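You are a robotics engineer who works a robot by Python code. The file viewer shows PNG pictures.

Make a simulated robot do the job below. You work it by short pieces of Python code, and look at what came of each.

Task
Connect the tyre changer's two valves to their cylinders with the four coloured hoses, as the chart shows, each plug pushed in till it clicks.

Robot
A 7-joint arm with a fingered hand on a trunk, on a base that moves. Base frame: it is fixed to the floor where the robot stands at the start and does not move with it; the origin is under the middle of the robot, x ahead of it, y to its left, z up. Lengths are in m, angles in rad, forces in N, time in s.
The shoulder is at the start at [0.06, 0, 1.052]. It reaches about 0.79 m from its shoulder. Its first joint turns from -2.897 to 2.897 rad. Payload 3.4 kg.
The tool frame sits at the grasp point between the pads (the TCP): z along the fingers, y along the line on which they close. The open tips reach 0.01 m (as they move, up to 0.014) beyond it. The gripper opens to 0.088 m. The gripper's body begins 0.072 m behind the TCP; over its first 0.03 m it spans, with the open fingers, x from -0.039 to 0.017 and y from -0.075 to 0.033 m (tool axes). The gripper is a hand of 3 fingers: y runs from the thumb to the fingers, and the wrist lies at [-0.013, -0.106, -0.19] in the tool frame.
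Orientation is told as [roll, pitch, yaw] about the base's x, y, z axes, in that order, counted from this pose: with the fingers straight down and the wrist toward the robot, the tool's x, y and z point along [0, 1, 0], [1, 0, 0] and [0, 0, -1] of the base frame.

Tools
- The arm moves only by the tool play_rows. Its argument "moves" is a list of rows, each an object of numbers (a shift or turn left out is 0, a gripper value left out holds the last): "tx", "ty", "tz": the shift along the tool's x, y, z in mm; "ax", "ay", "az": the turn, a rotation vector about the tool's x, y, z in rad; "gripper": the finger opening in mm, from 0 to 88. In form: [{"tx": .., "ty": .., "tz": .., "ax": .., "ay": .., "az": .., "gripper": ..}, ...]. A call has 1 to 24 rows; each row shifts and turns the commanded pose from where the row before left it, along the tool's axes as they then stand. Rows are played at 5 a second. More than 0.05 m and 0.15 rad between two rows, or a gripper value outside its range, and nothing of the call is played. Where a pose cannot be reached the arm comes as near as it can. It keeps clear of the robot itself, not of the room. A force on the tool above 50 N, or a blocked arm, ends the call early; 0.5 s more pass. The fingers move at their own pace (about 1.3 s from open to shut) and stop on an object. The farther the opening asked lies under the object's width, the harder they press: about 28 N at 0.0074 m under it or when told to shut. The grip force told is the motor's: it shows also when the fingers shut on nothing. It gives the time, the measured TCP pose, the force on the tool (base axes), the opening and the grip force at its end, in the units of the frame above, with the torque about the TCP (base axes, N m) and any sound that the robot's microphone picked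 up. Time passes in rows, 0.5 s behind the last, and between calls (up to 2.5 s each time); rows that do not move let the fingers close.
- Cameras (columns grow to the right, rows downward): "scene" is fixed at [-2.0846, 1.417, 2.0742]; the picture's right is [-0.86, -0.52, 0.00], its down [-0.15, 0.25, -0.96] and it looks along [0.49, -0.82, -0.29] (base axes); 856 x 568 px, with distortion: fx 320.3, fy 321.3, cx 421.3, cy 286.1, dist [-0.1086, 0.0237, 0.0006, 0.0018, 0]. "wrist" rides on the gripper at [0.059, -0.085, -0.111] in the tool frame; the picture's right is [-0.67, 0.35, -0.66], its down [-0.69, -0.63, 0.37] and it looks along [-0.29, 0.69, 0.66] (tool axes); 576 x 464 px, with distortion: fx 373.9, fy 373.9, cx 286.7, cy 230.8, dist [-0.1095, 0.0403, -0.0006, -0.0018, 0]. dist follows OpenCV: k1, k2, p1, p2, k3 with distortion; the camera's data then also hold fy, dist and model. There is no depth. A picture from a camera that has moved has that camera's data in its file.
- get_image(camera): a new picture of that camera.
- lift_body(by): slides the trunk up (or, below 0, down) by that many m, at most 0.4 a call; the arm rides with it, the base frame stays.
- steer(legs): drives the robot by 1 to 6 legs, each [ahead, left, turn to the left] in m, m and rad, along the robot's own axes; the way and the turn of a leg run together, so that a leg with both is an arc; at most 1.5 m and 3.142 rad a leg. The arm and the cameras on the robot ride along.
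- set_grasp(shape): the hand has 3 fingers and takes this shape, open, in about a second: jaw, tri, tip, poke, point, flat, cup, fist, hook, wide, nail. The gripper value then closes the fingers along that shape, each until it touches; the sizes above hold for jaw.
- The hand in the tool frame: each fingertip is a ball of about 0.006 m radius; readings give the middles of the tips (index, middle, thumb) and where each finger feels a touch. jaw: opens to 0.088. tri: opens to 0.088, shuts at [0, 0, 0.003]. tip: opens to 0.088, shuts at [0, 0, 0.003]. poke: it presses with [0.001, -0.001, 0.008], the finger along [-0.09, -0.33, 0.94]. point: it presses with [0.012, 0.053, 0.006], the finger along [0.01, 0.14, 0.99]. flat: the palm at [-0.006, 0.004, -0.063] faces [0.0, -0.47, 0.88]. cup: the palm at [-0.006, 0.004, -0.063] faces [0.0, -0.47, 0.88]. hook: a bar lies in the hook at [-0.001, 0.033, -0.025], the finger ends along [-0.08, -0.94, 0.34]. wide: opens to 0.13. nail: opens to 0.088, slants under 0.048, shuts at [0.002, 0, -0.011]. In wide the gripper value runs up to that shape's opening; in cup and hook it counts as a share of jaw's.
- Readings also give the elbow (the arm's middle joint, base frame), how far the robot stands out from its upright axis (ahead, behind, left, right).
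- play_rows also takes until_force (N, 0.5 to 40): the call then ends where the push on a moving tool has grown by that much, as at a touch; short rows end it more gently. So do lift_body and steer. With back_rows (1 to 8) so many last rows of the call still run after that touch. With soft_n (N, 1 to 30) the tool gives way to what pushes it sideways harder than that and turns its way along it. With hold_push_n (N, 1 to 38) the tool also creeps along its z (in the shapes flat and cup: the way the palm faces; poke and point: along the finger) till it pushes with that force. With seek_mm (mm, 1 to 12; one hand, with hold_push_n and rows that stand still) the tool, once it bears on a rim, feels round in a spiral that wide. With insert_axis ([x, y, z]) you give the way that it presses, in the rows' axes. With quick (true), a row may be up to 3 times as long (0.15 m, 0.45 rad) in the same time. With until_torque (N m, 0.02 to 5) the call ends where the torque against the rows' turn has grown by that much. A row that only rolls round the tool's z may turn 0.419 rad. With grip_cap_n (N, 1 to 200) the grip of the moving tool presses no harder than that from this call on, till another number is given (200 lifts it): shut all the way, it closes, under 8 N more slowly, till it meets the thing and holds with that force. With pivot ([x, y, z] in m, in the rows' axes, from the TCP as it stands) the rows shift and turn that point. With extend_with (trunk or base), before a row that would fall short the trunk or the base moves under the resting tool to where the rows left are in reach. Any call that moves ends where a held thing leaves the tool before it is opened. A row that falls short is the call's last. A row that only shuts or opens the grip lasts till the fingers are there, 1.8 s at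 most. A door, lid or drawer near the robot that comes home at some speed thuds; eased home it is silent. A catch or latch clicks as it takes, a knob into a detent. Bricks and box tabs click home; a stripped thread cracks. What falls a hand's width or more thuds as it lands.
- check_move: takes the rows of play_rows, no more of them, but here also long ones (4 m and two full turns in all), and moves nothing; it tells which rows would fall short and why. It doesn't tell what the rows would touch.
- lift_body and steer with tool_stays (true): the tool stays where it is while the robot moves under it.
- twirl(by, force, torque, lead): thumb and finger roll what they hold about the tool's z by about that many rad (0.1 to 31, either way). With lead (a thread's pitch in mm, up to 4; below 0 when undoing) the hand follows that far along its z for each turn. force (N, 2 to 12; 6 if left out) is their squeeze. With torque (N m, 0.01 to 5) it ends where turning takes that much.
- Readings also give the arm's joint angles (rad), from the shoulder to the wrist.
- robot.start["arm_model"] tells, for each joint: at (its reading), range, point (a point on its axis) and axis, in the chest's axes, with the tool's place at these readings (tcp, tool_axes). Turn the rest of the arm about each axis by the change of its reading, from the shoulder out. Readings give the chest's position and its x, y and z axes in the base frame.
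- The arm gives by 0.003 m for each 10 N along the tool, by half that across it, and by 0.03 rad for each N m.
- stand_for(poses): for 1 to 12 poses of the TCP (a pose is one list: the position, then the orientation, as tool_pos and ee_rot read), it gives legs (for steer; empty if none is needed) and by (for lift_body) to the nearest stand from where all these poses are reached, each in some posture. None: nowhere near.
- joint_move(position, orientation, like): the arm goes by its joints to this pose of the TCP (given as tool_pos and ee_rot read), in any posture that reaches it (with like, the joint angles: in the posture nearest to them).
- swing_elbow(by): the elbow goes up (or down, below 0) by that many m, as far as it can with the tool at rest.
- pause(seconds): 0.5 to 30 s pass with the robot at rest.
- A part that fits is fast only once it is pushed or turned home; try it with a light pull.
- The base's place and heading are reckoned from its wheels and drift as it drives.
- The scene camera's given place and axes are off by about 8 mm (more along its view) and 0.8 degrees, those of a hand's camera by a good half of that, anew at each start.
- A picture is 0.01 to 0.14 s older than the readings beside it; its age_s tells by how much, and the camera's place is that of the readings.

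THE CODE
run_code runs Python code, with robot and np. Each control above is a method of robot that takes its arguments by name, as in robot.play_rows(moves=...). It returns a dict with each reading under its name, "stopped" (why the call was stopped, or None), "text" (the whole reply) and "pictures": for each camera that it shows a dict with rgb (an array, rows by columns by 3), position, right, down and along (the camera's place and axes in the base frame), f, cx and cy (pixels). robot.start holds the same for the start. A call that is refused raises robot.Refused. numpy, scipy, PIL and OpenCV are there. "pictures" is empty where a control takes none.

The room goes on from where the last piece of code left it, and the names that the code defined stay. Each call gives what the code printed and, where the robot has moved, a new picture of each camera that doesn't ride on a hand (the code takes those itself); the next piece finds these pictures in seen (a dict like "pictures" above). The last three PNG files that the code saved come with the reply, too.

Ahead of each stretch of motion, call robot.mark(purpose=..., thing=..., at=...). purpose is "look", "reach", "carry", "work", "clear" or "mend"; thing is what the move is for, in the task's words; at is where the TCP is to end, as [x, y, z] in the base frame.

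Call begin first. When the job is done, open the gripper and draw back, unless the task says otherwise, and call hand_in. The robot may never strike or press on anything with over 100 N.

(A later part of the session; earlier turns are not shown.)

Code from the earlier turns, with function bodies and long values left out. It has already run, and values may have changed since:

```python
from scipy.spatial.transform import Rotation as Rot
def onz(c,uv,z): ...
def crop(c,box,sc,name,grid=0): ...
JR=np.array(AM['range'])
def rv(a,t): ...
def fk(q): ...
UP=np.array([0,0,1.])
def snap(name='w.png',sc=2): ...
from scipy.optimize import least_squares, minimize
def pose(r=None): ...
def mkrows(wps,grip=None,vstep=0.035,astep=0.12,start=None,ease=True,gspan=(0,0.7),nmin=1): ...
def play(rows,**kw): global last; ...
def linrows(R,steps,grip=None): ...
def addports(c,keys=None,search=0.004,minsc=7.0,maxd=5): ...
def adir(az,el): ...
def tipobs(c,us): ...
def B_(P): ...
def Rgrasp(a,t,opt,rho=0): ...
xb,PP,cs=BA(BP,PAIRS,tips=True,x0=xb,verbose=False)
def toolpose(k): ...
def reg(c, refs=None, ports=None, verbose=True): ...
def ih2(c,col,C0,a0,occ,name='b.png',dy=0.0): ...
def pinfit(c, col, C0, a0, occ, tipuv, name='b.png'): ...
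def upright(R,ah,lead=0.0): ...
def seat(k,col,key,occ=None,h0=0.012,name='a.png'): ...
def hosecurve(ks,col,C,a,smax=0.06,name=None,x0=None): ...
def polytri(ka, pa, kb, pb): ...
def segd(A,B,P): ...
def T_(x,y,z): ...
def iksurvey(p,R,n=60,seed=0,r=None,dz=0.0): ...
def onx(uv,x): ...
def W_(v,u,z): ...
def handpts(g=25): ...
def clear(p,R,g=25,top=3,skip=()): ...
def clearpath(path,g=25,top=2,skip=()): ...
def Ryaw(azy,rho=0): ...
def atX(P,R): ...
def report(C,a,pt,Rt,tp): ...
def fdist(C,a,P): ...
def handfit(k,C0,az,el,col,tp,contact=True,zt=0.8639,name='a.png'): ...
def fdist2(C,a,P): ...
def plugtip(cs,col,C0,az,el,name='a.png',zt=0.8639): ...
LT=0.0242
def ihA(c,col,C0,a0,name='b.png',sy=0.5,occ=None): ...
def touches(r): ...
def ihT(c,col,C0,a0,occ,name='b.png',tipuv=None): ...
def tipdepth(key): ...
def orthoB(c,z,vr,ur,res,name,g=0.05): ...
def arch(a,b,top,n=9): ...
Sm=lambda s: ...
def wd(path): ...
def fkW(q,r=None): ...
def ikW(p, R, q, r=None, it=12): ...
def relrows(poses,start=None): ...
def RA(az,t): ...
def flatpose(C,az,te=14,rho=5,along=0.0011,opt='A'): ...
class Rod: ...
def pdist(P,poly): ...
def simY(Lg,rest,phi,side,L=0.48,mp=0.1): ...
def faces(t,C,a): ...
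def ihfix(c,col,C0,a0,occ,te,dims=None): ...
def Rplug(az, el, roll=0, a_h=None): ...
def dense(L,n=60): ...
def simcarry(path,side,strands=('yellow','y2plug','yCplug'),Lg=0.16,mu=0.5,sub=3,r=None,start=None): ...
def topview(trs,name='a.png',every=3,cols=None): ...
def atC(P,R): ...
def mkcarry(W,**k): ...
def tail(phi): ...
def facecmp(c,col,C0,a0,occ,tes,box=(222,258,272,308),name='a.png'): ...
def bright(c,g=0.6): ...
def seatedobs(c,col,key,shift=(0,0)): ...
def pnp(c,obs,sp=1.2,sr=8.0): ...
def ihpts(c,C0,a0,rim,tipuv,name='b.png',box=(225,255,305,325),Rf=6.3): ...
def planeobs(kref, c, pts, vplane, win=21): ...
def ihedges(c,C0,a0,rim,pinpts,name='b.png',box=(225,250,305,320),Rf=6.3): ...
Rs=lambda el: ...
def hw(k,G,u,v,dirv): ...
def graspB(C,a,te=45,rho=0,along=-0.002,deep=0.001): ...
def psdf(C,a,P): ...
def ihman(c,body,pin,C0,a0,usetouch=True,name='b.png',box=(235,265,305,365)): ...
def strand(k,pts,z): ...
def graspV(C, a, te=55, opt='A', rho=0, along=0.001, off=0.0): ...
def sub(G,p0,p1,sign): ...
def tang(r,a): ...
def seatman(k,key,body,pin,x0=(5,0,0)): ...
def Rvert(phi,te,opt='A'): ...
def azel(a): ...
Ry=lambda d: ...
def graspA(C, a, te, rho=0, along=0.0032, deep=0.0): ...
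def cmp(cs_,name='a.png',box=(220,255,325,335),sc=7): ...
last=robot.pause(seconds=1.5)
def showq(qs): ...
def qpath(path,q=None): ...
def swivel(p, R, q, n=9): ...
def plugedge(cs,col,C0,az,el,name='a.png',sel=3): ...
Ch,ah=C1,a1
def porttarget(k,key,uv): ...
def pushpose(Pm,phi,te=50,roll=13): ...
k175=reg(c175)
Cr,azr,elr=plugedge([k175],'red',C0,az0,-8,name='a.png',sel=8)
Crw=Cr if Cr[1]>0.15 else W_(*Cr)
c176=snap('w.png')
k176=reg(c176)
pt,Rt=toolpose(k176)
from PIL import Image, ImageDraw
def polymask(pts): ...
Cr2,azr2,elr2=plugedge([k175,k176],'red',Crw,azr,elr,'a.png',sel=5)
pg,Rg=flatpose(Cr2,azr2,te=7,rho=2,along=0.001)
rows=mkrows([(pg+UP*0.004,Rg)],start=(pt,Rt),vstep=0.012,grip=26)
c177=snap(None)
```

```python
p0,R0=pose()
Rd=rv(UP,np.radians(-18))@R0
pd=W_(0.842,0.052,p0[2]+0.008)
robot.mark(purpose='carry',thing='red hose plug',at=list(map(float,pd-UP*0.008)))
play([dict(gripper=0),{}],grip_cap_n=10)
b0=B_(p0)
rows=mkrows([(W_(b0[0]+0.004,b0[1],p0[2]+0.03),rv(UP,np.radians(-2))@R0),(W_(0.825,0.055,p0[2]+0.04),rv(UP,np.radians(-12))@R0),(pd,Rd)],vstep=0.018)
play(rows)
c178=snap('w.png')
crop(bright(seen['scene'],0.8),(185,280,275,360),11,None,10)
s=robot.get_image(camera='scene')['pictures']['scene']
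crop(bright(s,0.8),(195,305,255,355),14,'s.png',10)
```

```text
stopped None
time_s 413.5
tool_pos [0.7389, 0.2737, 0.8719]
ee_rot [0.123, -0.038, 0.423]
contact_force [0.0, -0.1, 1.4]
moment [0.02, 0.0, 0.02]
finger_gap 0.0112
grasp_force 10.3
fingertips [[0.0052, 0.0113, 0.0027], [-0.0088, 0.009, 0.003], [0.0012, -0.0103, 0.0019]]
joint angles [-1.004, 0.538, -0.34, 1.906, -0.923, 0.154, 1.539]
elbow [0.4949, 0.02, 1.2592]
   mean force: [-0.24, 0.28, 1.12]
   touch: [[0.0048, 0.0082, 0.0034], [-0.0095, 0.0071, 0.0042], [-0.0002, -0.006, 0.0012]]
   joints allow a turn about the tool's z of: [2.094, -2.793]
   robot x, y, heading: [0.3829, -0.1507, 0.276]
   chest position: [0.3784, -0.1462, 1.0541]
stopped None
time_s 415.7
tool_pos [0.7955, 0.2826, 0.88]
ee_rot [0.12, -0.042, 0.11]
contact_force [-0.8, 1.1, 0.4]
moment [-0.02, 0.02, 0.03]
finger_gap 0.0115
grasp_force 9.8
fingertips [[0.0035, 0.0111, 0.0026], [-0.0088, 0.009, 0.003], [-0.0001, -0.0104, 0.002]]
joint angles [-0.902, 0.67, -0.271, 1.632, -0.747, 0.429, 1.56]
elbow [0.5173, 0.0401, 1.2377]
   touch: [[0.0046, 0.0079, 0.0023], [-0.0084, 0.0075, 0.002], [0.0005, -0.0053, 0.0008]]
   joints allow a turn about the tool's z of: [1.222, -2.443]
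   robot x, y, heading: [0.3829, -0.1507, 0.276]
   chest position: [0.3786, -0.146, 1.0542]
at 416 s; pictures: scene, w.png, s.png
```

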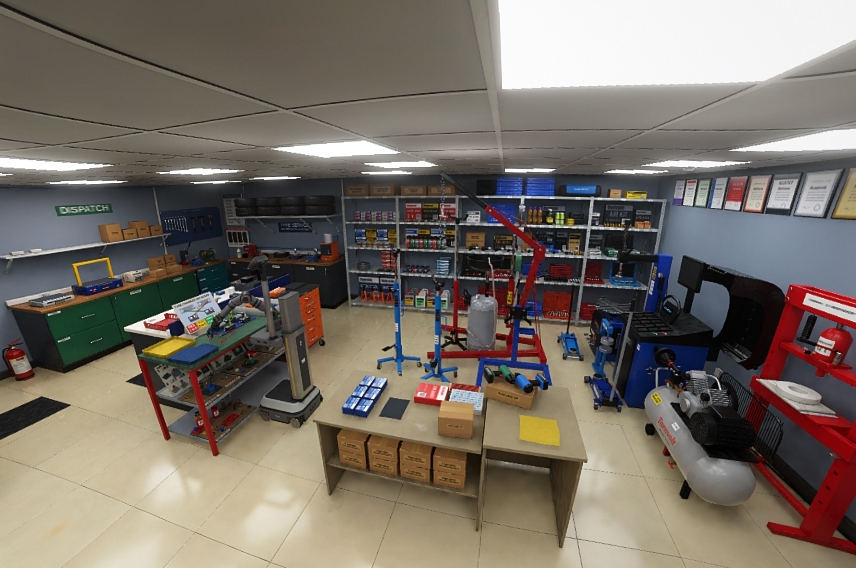

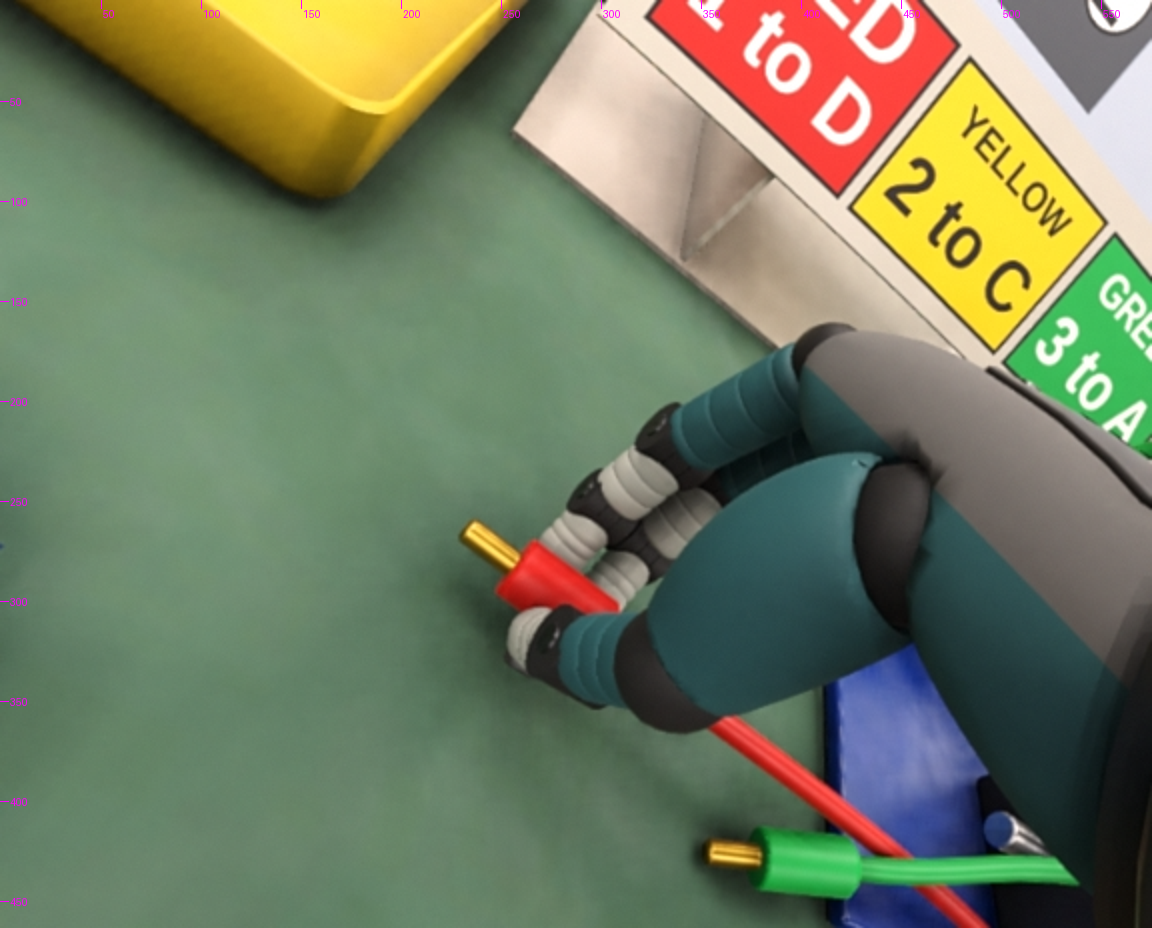

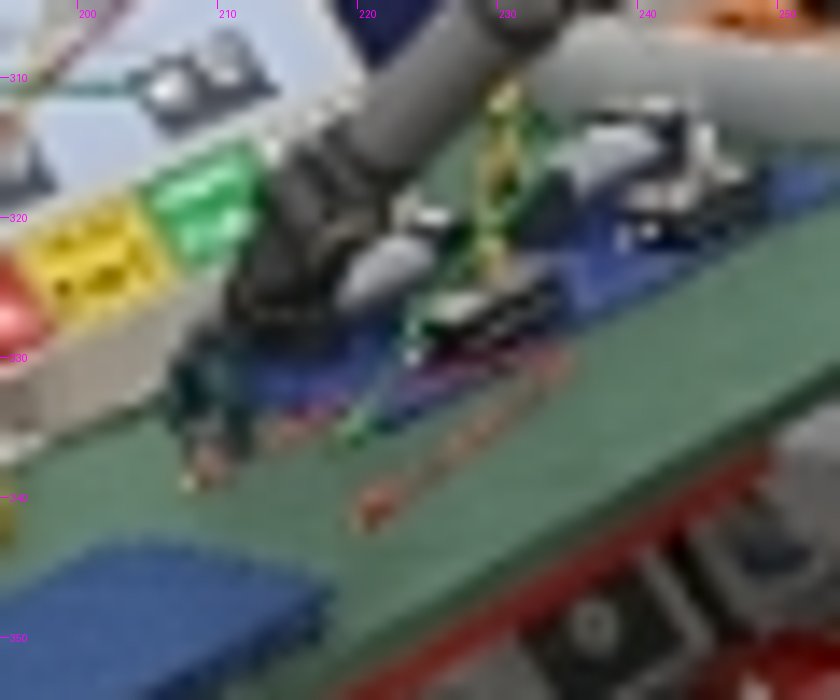

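```python
k178=reg(c178); pt,Rt=toolpose(k178)
tip=onz(k178,np.array([354,426.]),0.8642); print(B_(tip))
for el in (-15,-25,-35):
    az=125
    C0=tip-LT*adir(az,el)
    r_=plugtip(k178,'green',C0,az,el,name='a.png')
for uv in [(365,360),(420,405),(455,430),(490,460)]:
    print(uv,[B_(onz(k178,np.array(uv,float),z)) for z in (0.872,0.88)])
```

```text
reg [-0.1  0.6  0.8  0.4 -0.5  0.5] [155, 98, 97, 91] 0 tool [0.7961 0.2826 0.8805] read [0.7955 0.2826 0.88  ]
[ 0.8145 -0.0095  0.8642]
plug [0.8013 0.1942 0.867 ] [ 0.8238 -0.0342  0.867 ] az 127.3 el -7.4 err 0.446
plug [0.797  0.1979 0.8776] [ 0.8207 -0.0295  0.8776] az 124.4 el -34.5 err 0.505
plug [0.7964 0.1987 0.8788] [ 0.8203 -0.0285  0.8788] az 124.4 el -38.0 err 0.498
(365, 360) [array([ 0.8436, -0.0058,  0.872 ]), array([0.8381, 0.002 , 0.88  ])]
(420, 405) [array([ 0.8358, -0.0473,  0.872 ]), array([ 0.8308, -0.0368,  0.88  ])]
(455, 430) [array([ 0.8321, -0.0773,  0.872 ]), array([ 0.8274, -0.0648,  0.88  ])]
(490, 460) [array([ 0.8253, -0.1098,  0.872 ]), array([ 0.821 , -0.0953,  0.88  ])]
at 416 s; pictures: a.png
```

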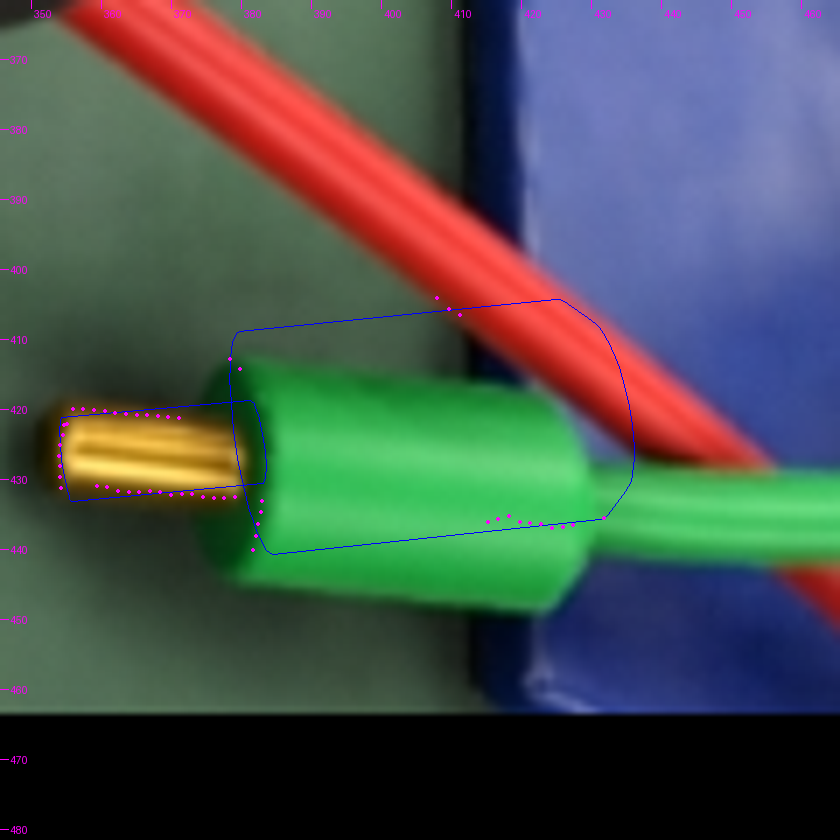

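```python
for el in (-12,-20,-30):
    az=115
    C0=tip-LT*adir(az,el)
    r_=plugtip(k178,'green',C0,az,el,name='a%d.png'%-el)
```

```text
plug [0.7958 0.1938 0.8727] [ 0.8184 -0.0331  0.8727] az 114.2 el -20.7 err 0.381
plug [0.7958 0.1938 0.8727] [ 0.8184 -0.0331  0.8727] az 114.2 el -20.9 err 0.37
plug [0.7942 0.1961 0.8745] [ 0.8175 -0.0304  0.8745] az 113.3 el -26.2 err 0.286
at 416 s; pictures: a12.png, a20.png, a30.png
```

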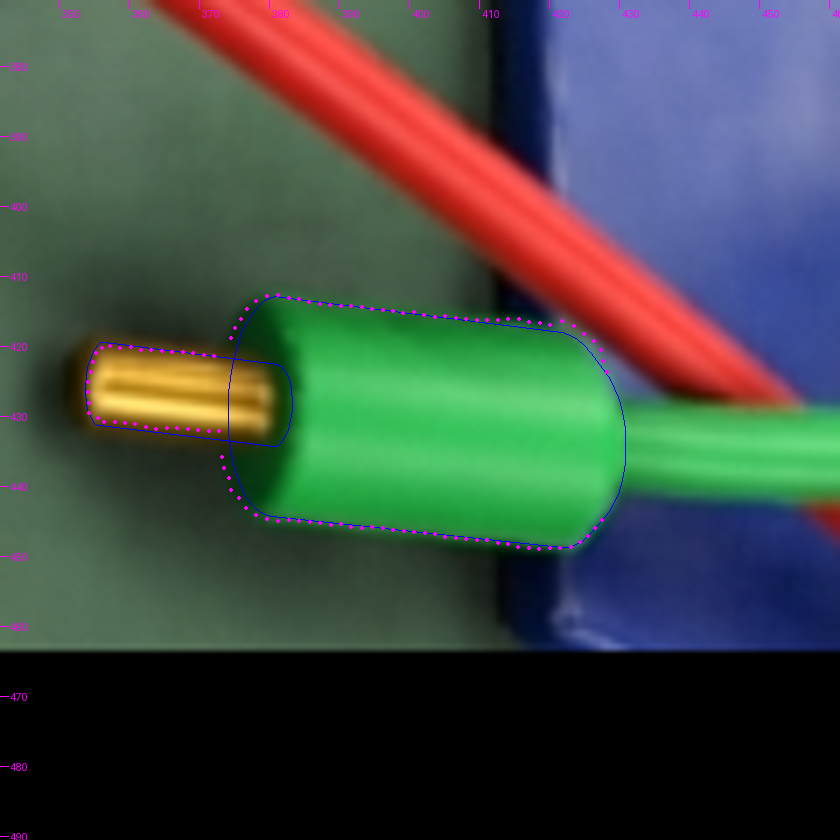

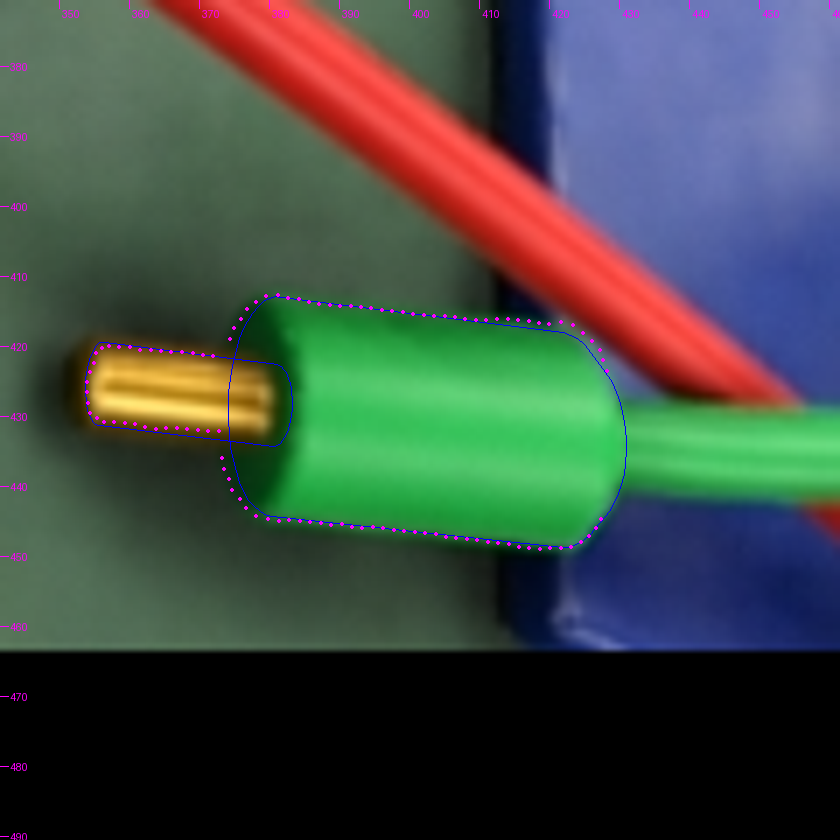

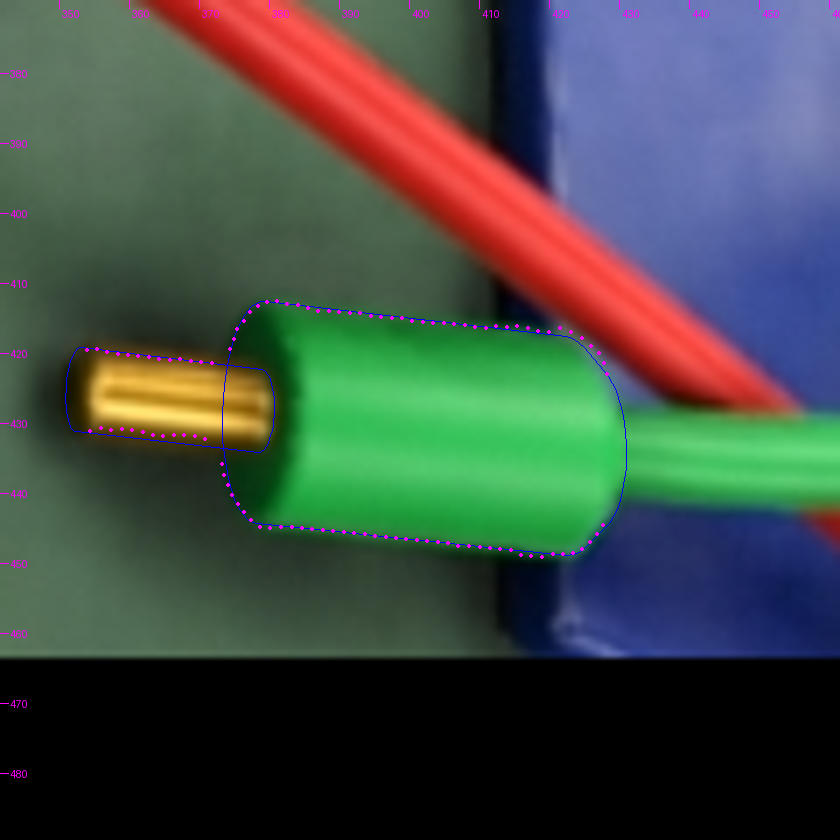

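```python
Cg,azg,elg=r_
print('bin corner',B_(onz(k178,np.array([160,97.]),0.8615)))
p1,R1=pose()
Rd=rv(UP,np.radians(-19))@R1
pd=W_(0.892,0.036,0.8755)
print(clear(pd,Rd,28,4))
robot.mark(purpose='carry',thing='red hose plug',at=list(map(float,pd-UP*0.003)))
rows=mkrows([((p1+pd)/2+W_(0.002,0.004,0.006),rv(UP,np.radians(-10))@R1),(pd,Rd)],vstep=0.018)
play(rows)
c179=snap('w.png')
s=robot.get_image(camera='scene')['pictures']['scene']
crop(bright(s,0.8),(195,305,255,355),14,'s.png',10)
```

```text
bin corner [0.9301 0.1428 0.8615]
[(np.float64(4.6), 'table', 'middle'), (np.float64(59.9), 'plate', 'middle'), (np.float64(62.6), 'rodA', 'middle'), (np.float64(83.2), 'cloth', 'thenar')]
stopped None
time_s 417.4
tool_pos [0.8467, 0.2799, 0.8752]
ee_rot [0.119, -0.043, -0.222]
contact_force [0.9, 0.3, 0.1]
moment [0.03, 0.02, -0.01]
finger_gap 0.0115
grasp_force 10.3
fingertips [[0.0035, 0.0111, 0.0026], [-0.0088, 0.009, 0.003], [-0.0001, -0.0104, 0.002]]
joint angles [-0.845, 0.866, -0.279, 1.309, -0.607, 0.707, 1.653]
elbow [0.5427, 0.0618, 1.1985]
   touch: [[0.0042, 0.0076, 0.0029], [-0.0078, 0.0072, 0.002], [0.0007, -0.0053, 0.0002]]
   joints allow a turn about the tool's z of: [0.698, -2.443]
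   robot x, y, heading: [0.3829, -0.1507, 0.276]
   chest position: [0.3787, -0.1459, 1.0542]
at 417 s; pictures: scene, w.png, s.png
```

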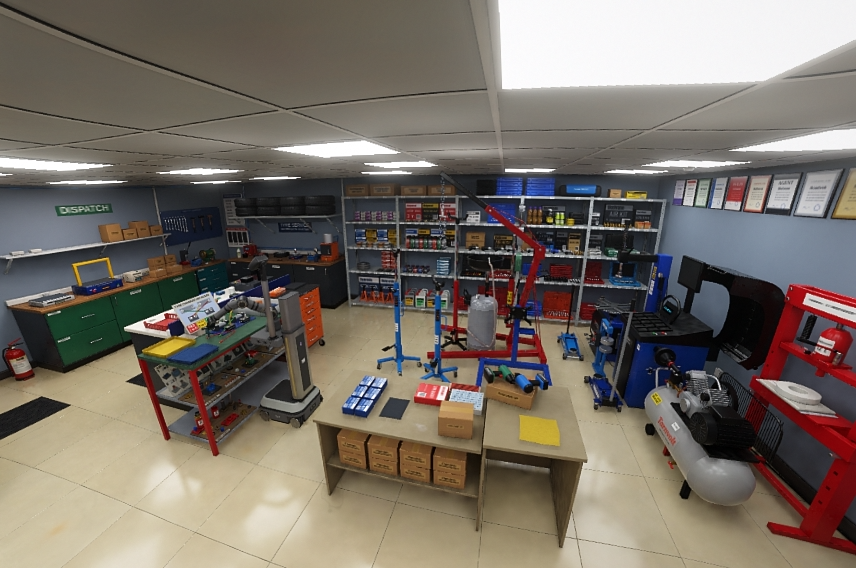

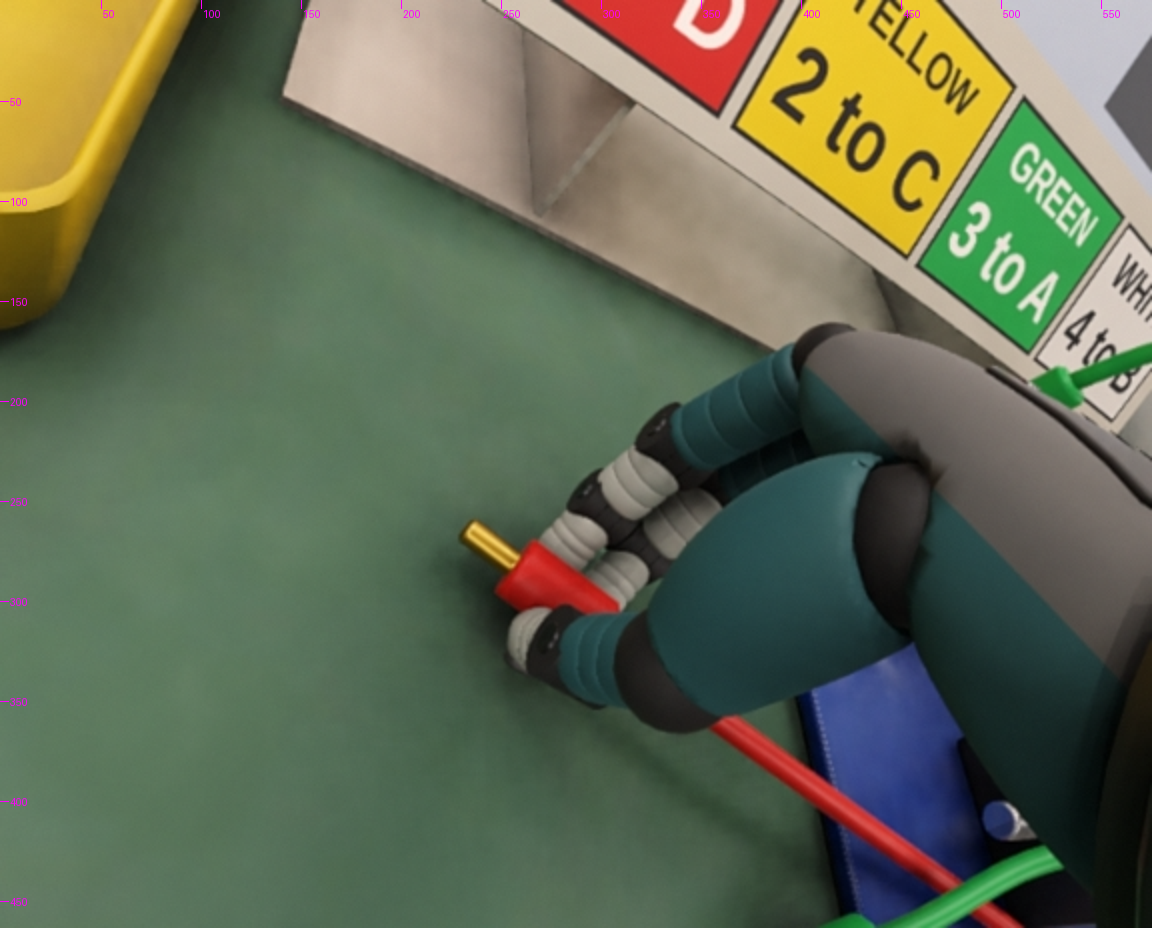

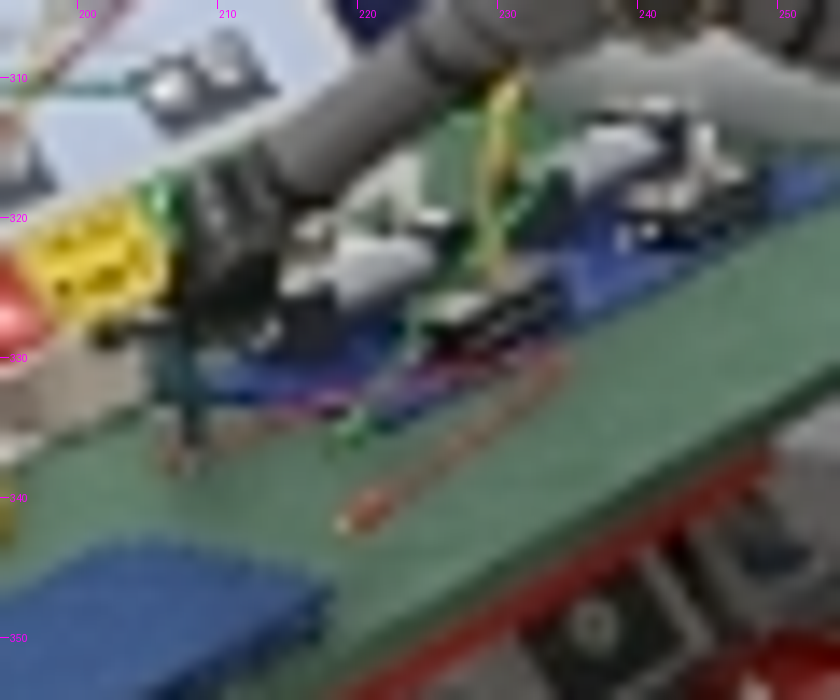

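```python
k179=reg(c179)
for uv in [(365,360),(420,398),(470,437)]:
    print(uv,[B_(onz(k179,np.array(uv,float),z)) for z in (0.872,0.878)])
ag=adir(azg,elg)
for te in (26,30,34):
    pgg,Rgg=graspA(Cg,ag,te,0,along=0.0032,deep=-0.0009); print(te,B_(pgg),clear(pgg,Rgg,24,4,skip=('green',)),clear(pgg,Rgg,10,3,skip=('green',)))
pgg,Rgg=graspA(Cg,ag,30,0,along=0.0032,deep=-0.0009)
p1,R1=pose()
rows=mkrows([(p1+UP*0.03,R1),(pgg+UP*0.04,Rgg),(pgg,Rgg)]); Q=qpath(mkrows.path); print(Q.round(2)); qg=Q[-1]
print(JR, Ch, ah)
```

```text
reg [-1.1 -0.3  0.9 -0.4  2.7 -1.6] [136, 139, 136, 145] 0 tool [0.8471 0.2798 0.876 ] read [0.8467 0.2799 0.8752]
(365, 360) [array([ 0.8713, -0.0142,  0.872 ]), array([ 0.8694, -0.0074,  0.878 ])]
(420, 398) [array([ 0.8544, -0.051 ,  0.872 ]), array([ 0.8534, -0.0423,  0.878 ])]
(470, 437) [array([ 0.8341, -0.089 ,  0.872 ]), array([ 0.8341, -0.0784,  0.878 ])]
26 [ 0.8181 -0.0294  0.8767] [(np.float64(6.2), 'table', 'index'), (np.float64(13.1), 'plate', 'middle'), (np.float64(59.4), 'sp12', 'middle'), (np.float64(74.3), 'V12', 'palm')] [(np.float64(6.2), 'table', 'index'), (np.float64(12.2), 'plate', 'middle'), (np.float64(58.7), 'sp12', 'middle')]
30 [ 0.8181 -0.0296  0.8765] [(np.float64(5.3), 'table', 'middle'), (np.float64(12.8), 'plate', 'middle'), (np.float64(57.9), 'sp12', 'palm'), (np.float64(68.9), 'V12', 'palm')] [(np.float64(5.3), 'table', 'middle'), (np.float64(12.0), 'plate', 'middle'), (np.float64(57.6), 'sp12', 'middleP')]
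34 [ 0.8181 -0.0297  0.8763] [(np.float64(4.4), 'table', 'middle'), (np.float64(12.7), 'plate', 'middle'), (np.float64(53.0), 'sp12', 'palm'), (np.float64(63.5), 'V12', 'palm')] [(np.float64(4.4), 'table', 'middle'), (np.float64(11.9), 'plate', 'middle'), (np.float64(53.0), 'sp12', 'palm')]
[[-0.87  0.84 -0.31  1.31 -0.56  0.72  1.61]
 [-0.88  0.8  -0.33  1.32 -0.53  0.72  1.54]
 [-0.88  0.73 -0.34  1.43 -0.53  0.63  1.45]
 [-0.88  0.64 -0.35  1.57 -0.55  0.52  1.37]
 [-0.87  0.54 -0.35  1.72 -0.57  0.42  1.28]
 [-0.84  0.45 -0.33  1.84 -0.58  0.34  1.17]
 [-0.76  0.39 -0.27  1.92 -0.56  0.27  1.03]
 [-0.63  0.36 -0.16  1.95 -0.5   0.24  0.85]
 [-0.68  0.41 -0.22  1.96 -0.54  0.18  0.91]
 [-0.73  0.46 -0.27  1.96 -0.55  0.12  0.95]]
[[-2.86234  2.86234]
 [-1.46608  2.05949]
 [-2.56563  2.56563]
 [ 0.03491  2.56563]
 [-2.86234  2.86234]
 [-2.00713  2.00713]
 [-3.00197  3.00197]] [ 0.00053124  0.00209129 -0.00054158] [ 0.74691423 -0.0196413   0.66463023]
at 417 s; pictures: none, as the robot has not moved
```

```python
Ch=np.array([0.0005,0.002,-0.0005]); 
def setah(te): 
    global ah; ah=np.array([np.cos(np.radians(te)),-0.02,np.sin(np.radians(te))]); ah/=np.linalg.norm(ah)
def simcarry(W,q,start,show=True,g=10,skip=('green',),**k):
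    wp=[atC(W_(*w[:3]),Rplug(*w[3:])) for w in W]; rows=mkrows(wp,start=start,**k); path=mkrows.path
    q=np.array(q); o=[]
    for p,R in path:
        qn,e,er,P=ikW(p,R,q,it=40); m=np.minimum(qn-JR[:,0],JR[:,1]-qn); cl=clear(p,R,g,1,skip)[0]
        o.append((qn,e,er,m.min(),np.abs(qn-q).max(),cl)); q=qn
        if show: print(B_(p),azel(R@ah),qn.round(2),round(e*1e3,1),round(er,2),'dq',round(o[-1][4],2),cl)
    print('n',len(rows),'maxerr',round(max(x[1] for x in o)*1e3,1),round(max(x[2] for x in o),3),'margin',round(min(x[3] for x in o),2),'dq',round(max(x[4] for x in o),2),'end',q.round(2),'minclear',min(x[5] for x in o[2:]))
    return rows,path
setah(38)
zf=0.9046+0.009+LT
cands={
'topdown':[(0.815,-0.034,0.90,100,-35,0),(0.795,-0.09,0.945,118,-45,0),(0.78,-0.2,0.965,150,-55,0),(0.80,-0.31,0.96,178,-75,0),(0.856,-0.348,zf,185,-90,0)],
'vert':[(0.815,-0.034,0.90,98,-40,0),(0.80,-0.09,0.95,100,-70,0),(0.80,-0.2,0.98,105,-85,0),(0.83,-0.30,0.97,140,-90,0),(0.856,-0.348,zf,185,-90,0)],
'mid':[(0.815,-0.034,0.90,100,-38,0),(0.80,-0.09,0.95,112,-55,0),(0.795,-0.2,0.975,140,-65,0),(0.815,-0.31,0.965,170,-80,0),(0.856,-0.348,zf,185,-90,0)]}
for k_,W in cands.items():
    print(k_); simcarry(W,qg,(pgg,Rgg))
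```

```text
.22  0.55] 0.0 0.0 dq 0.22 (np.float64(47.3), 'sp12', 'middle')
[ 0.7966 -0.0807  0.9403] (115, -43) [-0.26  0.17  0.14  2.11 -0.37  0.22  0.27] 0.0 0.0 dq 0.28 (np.float64(47.4), 'V12', 'middle')
[ 0.791  -0.1008  0.9476] (121, -46) [-0.03  0.12  0.31  2.15 -0.12  0.21 -0.13] 0.0 0.0 dq 0.4 (np.float64(42.6), 'V12', 'middle')
[ 0.7867 -0.122   0.9535] (127, -48) [ 0.25  0.07  0.51  2.2   0.32  0.22 -0.72] 0.0 0.0 dq 0.6 (np.float64(44.6), 'V12', 'middle')
[ 0.7836 -0.1443  0.9584] (133, -50) [ 0.43  0.03  0.59  2.22  0.69  0.29 -1.26] 0.0 0.0 dq 0.53 (np.float64(50.6), 'V12', 'middle')
[ 0.7815 -0.1669  0.9622] (139, -52) [ 0.5   0.01  0.56  2.24  0.88  0.39 -1.61] 0.0 0.0 dq 0.35 (np.float64(55.2), 'V12', 'middle')
[ 0.7801 -0.1891  0.9643] (146, -54) [ 0.55  0.01  0.52  2.23  0.95  0.5  -1.84] 0.0 0.0 dq 0.24 (np.float64(49.9), 'yellow', 'middle')
[ 0.7792 -0.2106  0.9646] (152, -57) [ 0.61  0.02  0.49  2.23  1.    0.58 -2.07] 0.0 0.0 dq 0.22 (np.float64(45.1), 'yellow', 'middle')
[ 0.7795 -0.2333  0.9643] (156, -60) [ 0.68  0.03  0.46  2.24  1.07  0.66 -2.31] 0.0 0.0 dq 0.24 (np.float64(43.6), 'yellow', 'middle')
[ 0.7815 -0.2565  0.9636] (160, -64) [ 0.79  0.07  0.48  2.22  1.1   0.74 -2.52] 0.0 0.0 dq 0.2 (np.float64(47.9), 'yellow', 'middle')
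[ 0.7858 -0.2788  0.9626] (-194, -68) [ 0.99  0.14  0.62  2.18  1.07  0.79 -2.67] 0.0 0.0 dq 0.21 (np.float64(57.0), 'yellow', 'middle')
[ 0.7927 -0.2988  0.9612] (-188, -72) [ 1.46  0.35  1.08  2.12  0.82  0.73 -2.68] 0.0 0.0 dq 0.46 (np.float64(54.7), 'V34', 'thumb')
[ 0.8032 -0.3151  0.9593] (-182, -76) [ 1.68  0.91  1.45  2.05 -0.07  0.61 -2.16] 0.0 0.0 dq 0.89 (np.float64(47.9), 'V34', 'thumb')
[ 0.8222 -0.3308  0.9523] (-180, -82) [ 1.67  1.24  1.52  1.98 -0.48  0.66 -2.01] 0.0 0.0 dq 0.41 (np.float64(36.7), 'V34', 'index')
[ 0.8442 -0.3437  0.943 ] (-179, -87) [ 1.62  1.42  1.54  1.88 -0.62  0.71 -2.08] 0.0 0.0 dq 0.18 (np.float64(27.2), 'V34', 'index')
[ 0.8568 -0.3499  0.9378] (-20, -90) [ 1.59  1.48  1.54  1.82 -0.64  0.73 -2.15] 0.0 0.0 dq 0.07 (np.float64(18.1), 'white', 'thenar')
n 18 maxerr 0.0 0.0 margin 0.32 dq 0.89 end [ 1.59  1.48  1.54  1.82 -0.64  0.73 -2.15] minclear (np.float64(18.1), 'white', 'thenar')
vert
[ 0.8152 -0.0317  0.889 ] (98, -37) [-0.8   0.43 -0.33  1.96 -0.57  0.19  0.96] 0.0 0.0 dq 0.07 (np.float64(17.3), 'plate', 'middle')
[ 0.8122 -0.0379  0.9055] (98, -42) [-0.91  0.41 -0.4   1.95 -0.62  0.3   0.98] 0.0 0.0 dq 0.11 (np.float64(30.4), 'plate', 'middle')
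[ 0.8096 -0.0471  0.9187] (98, -49) [-0.98  0.39 -0.46  1.94 -0.7   0.41  1.  ] 0.0 0.0 dq 0.11 (np.float64(43.1), 'plate', 'index')
[ 0.8067 -0.0579  0.9292] (99, -55) [-1.04  0.38 -0.49  1.94 -0.78  0.5   1.02] 0.0 0.0 dq 0.1 (np.float64(48.7), 'sp12', 'middle')
[ 0.8034 -0.0707  0.9382] (99, -62) [-1.08  0.37 -0.51  1.94 -0.86  0.59  1.03] 0.0 0.0 dq 0.09 (np.float64(51.1), 'sp12', 'middle')
[ 0.7994 -0.0859  0.947 ] (100, -68) [-1.12  0.36 -0.52  1.96 -0.95  0.67  1.04] 0.0 0.0 dq 0.08 (np.float64(50.0), 'V12', 'middle')
[ 0.7958 -0.1077  0.9572] (101, -73) [-1.13  0.31 -0.54  2.02 -1.05  0.72  1.05] 0.0 0.0 dq 0.1 (np.float64(48.4), 'V12', 'index')
[ 0.7948 -0.1419  0.9686] (102, -77) [-1.13  0.24 -0.57  2.1  -1.17  0.73  1.05] 0.0 0.0 dq 0.13 (np.float64(54.4), 'V12', 'index')
[ 0.7961 -0.1782  0.9774] (103, -82) [-1.1   0.17 -0.61  2.18 -1.31  0.72  1.06] 0.0 0.0 dq 0.14 (np.float64(35.3), 'yellow', 'middle')
[ 0.7989 -0.206   0.98  ] (106, -85) [-1.07  0.13 -0.63  2.24 -1.47  0.7   1.09] 0.0 0.0 dq 0.16 (np.float64(15.9), 'yellow', 'middle')
[ 0.8034 -0.2286  0.9793] (109, -86) [-1.02  0.06 -0.67  2.33 -1.72  0.6   1.16] 0.0 0.0 dq 0.25 (np.float64(4.8), 'yellow', 'middle')
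[ 0.8091 -0.2499  0.9778] (112, -87) [-0.94  0.01 -0.7   2.39 -2.02  0.49  1.29] 0.0 0.0 dq 0.31 (np.float64(9.3), 'yellow', 'middleP')
[ 0.8155 -0.2691  0.9758] (115, -88) [-0.87 -0.01 -0.77  2.42 -2.45  0.39  1.55] 0.0 0.0 dq 0.43 (np.float64(18.5), 'yellow', 'indexP')
[ 0.8219 -0.2856  0.9734] (118, -89) [-0.67  0.01 -0.69  2.43 -2.86  0.36  1.96] 8.8 0.15 dq 0.41 (np.float64(28.1), 'yellow', 'middleP')
[ 0.8277 -0.2988  0.9708] (122, -90) [-0.19  0.03 -0.31  2.45 -2.86  0.43  2.27] 38.8 0.61 dq 0.48 (np.float64(36.4), 'yellow', 'palm')
[ 0.8326 -0.309   0.9681] (-191, -90) [ 0.25  0.05  0.02  2.5  -2.86  0.55  2.41] 78.6 0.92 dq 0.44 (np.float64(45.5), 'yellow', 'palm')
[ 0.8372 -0.3187  0.9647] (9, -90) [ 0.64  0.07  0.3   2.57 -2.86  0.68  2.44] 125.2 1.14 dq 0.39 (np.float64(50.6), 'V34', 'index')
[ 0.8415 -0.3277  0.9607] (157, -90) [ 0.96  0.09  0.44  2.57 -2.86  0.93  2.45] 207.4 1.44 dq 0.32 (np.float64(45.1), 'V34', 'index')
[ 0.8456 -0.3356  0.9561] (21, -90) [ 1.12 -0.08  0.27  2.57 -2.86  1.57  2.43] 425.4 1.95 dq 0.64 (np.float64(40.3), 'V34', 'index')
[ 0.8493 -0.3421  0.9511] (90, -90) [ 2.34 -1.47  1.44  2.57 -2.86  2.01  3.  ] 237.6 1.2 dq 1.39 (np.float64(35.2), 'V34', 'index')
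[ 0.8528 -0.3469  0.9456] (36, -90) [ 2.43 -1.47  1.42  2.55 -2.86  2.01  3.  ] 260.6 1.27 dq 0.09 (np.float64(27.7), 'white', 'thumb')
[ 0.8555 -0.3493  0.9406] (2, -90) [ 2.53 -1.47  1.41  2.53 -2.86  2.01  3.  ] 282.5 1.35 dq 0.1 (np.float64(21.6), 'white', 'thumb')
[ 0.8568 -0.3499  0.9378] (140, -90) [ 2.58 -1.47  1.4   2.52 -2.86  2.01  3.  ] 295.1 1.39 dq 0.05 (np.float64(18.1), 'white', 'thenar')
n 23 maxerr 425.4 1.949 margin 0.0 dq 1.39 end [ 2.58 -1.47  1.4   2.52 -2.86  2.01  3.  ] minclear (np.float64(4.8), 'yellow', 'middle')
mid
[ 0.8146 -0.0323  0.8917] (99, -37) [-0.75  0.42 -0.28  1.97 -0.56  0.19  0.92] 0.0 0.0 dq 0.06 (np.float64(19.2), 'plate', 'middle')
[ 0.8111 -0.0418  0.9114] (102, -41) [-0.78  0.35 -0.29  1.98 -0.61  0.26  0.87] 0.0 0.0 dq 0.07 (np.float64(35.4), 'plate', 'middle')
[ 0.8067 -0.0584  0.9294] (105, -46) [-0.79  0.28 -0.32  2.02 -0.68  0.3   0.81] 0.0 0.0 dq 0.07 (np.float64(48.1), 'sp12', 'middle')
[ 0.8017 -0.0779  0.9431] (109, -51) [-0.81  0.21 -0.34  2.07 -0.76  0.33  0.77] 0.0 0.0 dq 0.09 (np.float64(50.8), 'V12', 'middle')
[ 0.7969 -0.098   0.9524] (114, -56) [-0.81  0.14 -0.36  2.13 -0.84  0.32  0.71] 0.0 0.0 dq 0.08 (np.float64(48.0), 'V12', 'middle')
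[ 0.794  -0.1207  0.9603] (119, -58) [-0.74  0.07 -0.36  2.2  -0.82  0.25  0.51] 0.0 0.0 dq 0.19 (np.float64(49.9), 'V12', 'index')
[ 0.7928 -0.1456  0.9671] (125, -60) [-0.67  0.   -0.38  2.25 -0.6   0.17  0.12] 0.0 0.0 dq 0.4 (np.float64(55.0), 'V12', 'index')
[ 0.793  -0.171   0.9721] (131, -62) [-0.77 -0.05 -0.58  2.29  0.02  0.12 -0.69] 0.0 0.0 dq 0.81 (np.float64(45.5), 'yellow', 'middle')
[ 0.7939 -0.1953  0.9746] (138, -64) [-1.1  -0.11 -1.    2.3   0.5   0.14 -1.38] 0.0 0.0 dq 0.68 (np.float64(33.7), 'yellow', 'middle')
[ 0.7951 -0.2181  0.9745] (143, -67) [-1.33 -0.25 -1.3   2.32  0.47  0.14 -1.59] 0.0 0.0 dq 0.3 (np.float64(26.7), 'yellow', 'middle')
[ 0.7969 -0.2413  0.9736] (147, -70) [-1.39 -0.42 -1.43  2.32  0.21  0.15 -1.59] 0.0 0.0 dq 0.26 (np.float64(24.5), 'yellow', 'middle')
[ 0.7998 -0.2642  0.9718] (152, -73) [-1.4  -0.6  -1.5   2.3  -0.06  0.19 -1.58] 0.0 0.0 dq 0.27 (np.float64(32.2), 'yellow', 'middle')
[ 0.8044 -0.2855  0.9695] (158, -76) [-1.4  -0.78 -1.55  2.25 -0.28  0.27 -1.61] 0.0 0.0 dq 0.22 (np.float64(45.3), 'yellow', 'middle')
[ 0.811  -0.3042  0.9666] (-195, -79) [-1.41 -0.93 -1.58  2.19 -0.38  0.37 -1.73] 0.0 0.0 dq 0.15 (np.float64(54.5), 'V34', 'thumb')
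[ 0.8206 -0.3195  0.9624] (-189, -82) [-1.44 -1.05 -1.62  2.1  -0.37  0.45 -1.92] 0.0 0.0 dq 0.19 (np.float64(48.7), 'V34', 'index')
[ 0.8344 -0.3338  0.9535] (-186, -85) [-1.48 -1.15 -1.68  2.   -0.32  0.53 -2.14] 0.0 0.0 dq 0.22 (np.float64(37.7), 'V34', 'index')
[ 0.8486 -0.3448  0.9434] (-184, -88) [-1.54 -1.23 -1.72  1.89 -0.29  0.61 -2.31] 0.0 0.0 dq 0.17 (np.float64(27.6), 'V34', 'index')
[ 0.8568 -0.3499  0.9378] (-12, -90) [-1.57 -1.27 -1.74  1.82 -0.27  0.65 -2.4 ] 0.0 0.0 dq 0.09 (np.float64(18.1), 'white', 'thenar')
n 18 maxerr 0.0 0.0 margin 0.19 dq 0.81 end [-1.57 -1.27 -1.74  1.82 -0.27  0.65 -2.4 ] minclear (np.float64(18.1), 'white', 'thenar')
at 417 s; pictures: none, as the robot has not moved
```

```python
def rdz(dz): 
    r=dict(last); r['chest position']=list(np.array(last['chest position'])+[0,0,dz]); return r
def solve_up(p,R,q,dz=0,q3=0.0):
    r=rdz(dz); cp=np.array(r['chest position']); CR=np.array(r['chest axes']).T
    def res(x):
        qq=np.r_[x[:2],q3,x[2:]]; pp,RR,P,A=fk(qq); return np.r_[(pp-CR.T@(p-cp))*5,Rot.from_matrix(RR@(CR.T@R).T).as_rotvec()]
    o=least_squares(res,np.delete(q,2)); return np.r_[o.x[:2],q3,o.x[2:]],o.cost
Pc=PP['p3']+UP*(LT-0.004)
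for te in (38,):
  setah(te)
  for phi in range(110,211,15):
    R=Rplug(phi,-90,0); p=Pc-R@Ch
    print(te,phi,[(float(a),b,c) for a,b,c in clear(p,R,10,3,('green',))])
    for dz in (0,-0.15):
        for qi in ([-0.3,0.5,0,1.8,-1.6,-1.2,-0.2],):
            q,c=solve_up(p,R,np.array(qi,float),dz); print('      ',dz,q.round(2),c<1e-8)
```

```text
38 110 [(9.1, 'V34', 'index'), (25.6, 'cylCD', 'index'), (32.0, 'sp34', 'index')]
       0 [ 0.02  0.34  0.    2.21  0.77 -0.58 -1.57] True
       -0.15 [ 0.02 -0.02  0.    2.07 -1.43  0.39  0.54] True
38 125 [(9.1, 'V34', 'index'), (29.8, 'w4plug', 'thumb'), (29.9, 'sp34', 'index')]
       0 [ 0.16  0.3   0.    2.28  0.08 -0.51 -1.17] True
       -0.15 [ 0.16 -0.08  0.    2.14 -1.4   0.04  0.31] True
38 140 [(9.1, 'V34', 'index'), (27.1, 'w4plug', 'thumb'), (27.9, 'sp34', 'index')]
       0 [ 0.31  0.3   0.    2.27 -0.63 -0.56 -0.74] True
       -0.15 [ 0.31 -0.07  0.    2.13 -1.68 -0.32  0.39] True
38 155 [(9.1, 'V34', 'index'), (25.2, 'w4plug', 'thumb'), (26.3, 'sp34', 'index')]
       0 [ 0.44  0.36  0.    2.18 -1.18 -0.72 -0.48] True
       -0.15 [ 0.44  0.01  0.    2.05 -1.78 -0.67  0.29] True
38 170 [(9.1, 'V34', 'index'), (21.6, 'w4plug', 'thumb'), (25.3, 'sp34', 'index')]
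       0 [ 0.53  0.45  0.    2.03 -1.56 -0.91 -0.34] True
       -0.15 [ 0.54  0.14  0.    1.9  -1.88 -0.98  0.21] True
38 185 [(9.1, 'V34', 'index'), (15.9, 'w4plug', 'thumb'), (18.5, 'white', 'thenar')]
       0 [ 0.58  0.57  0.    1.83 -1.83 -1.12 -0.27] True
       -0.15 [ 0.58  0.29  0.    1.7  -1.99 -1.26  0.14] True
38 200 [(7.5, 'white', 'thenar'), (9.1, 'V34', 'index'), (9.2, 'w4plug', 'thenar')]
       0 [ 0.6   0.71  0.    1.58 -2.03 -1.34 -0.24] True
       -0.15 [ 0.6   0.47  0.    1.45 -2.08 -1.52  0.09] True
at 417 s; pictures: none, as the robot has not moved
```

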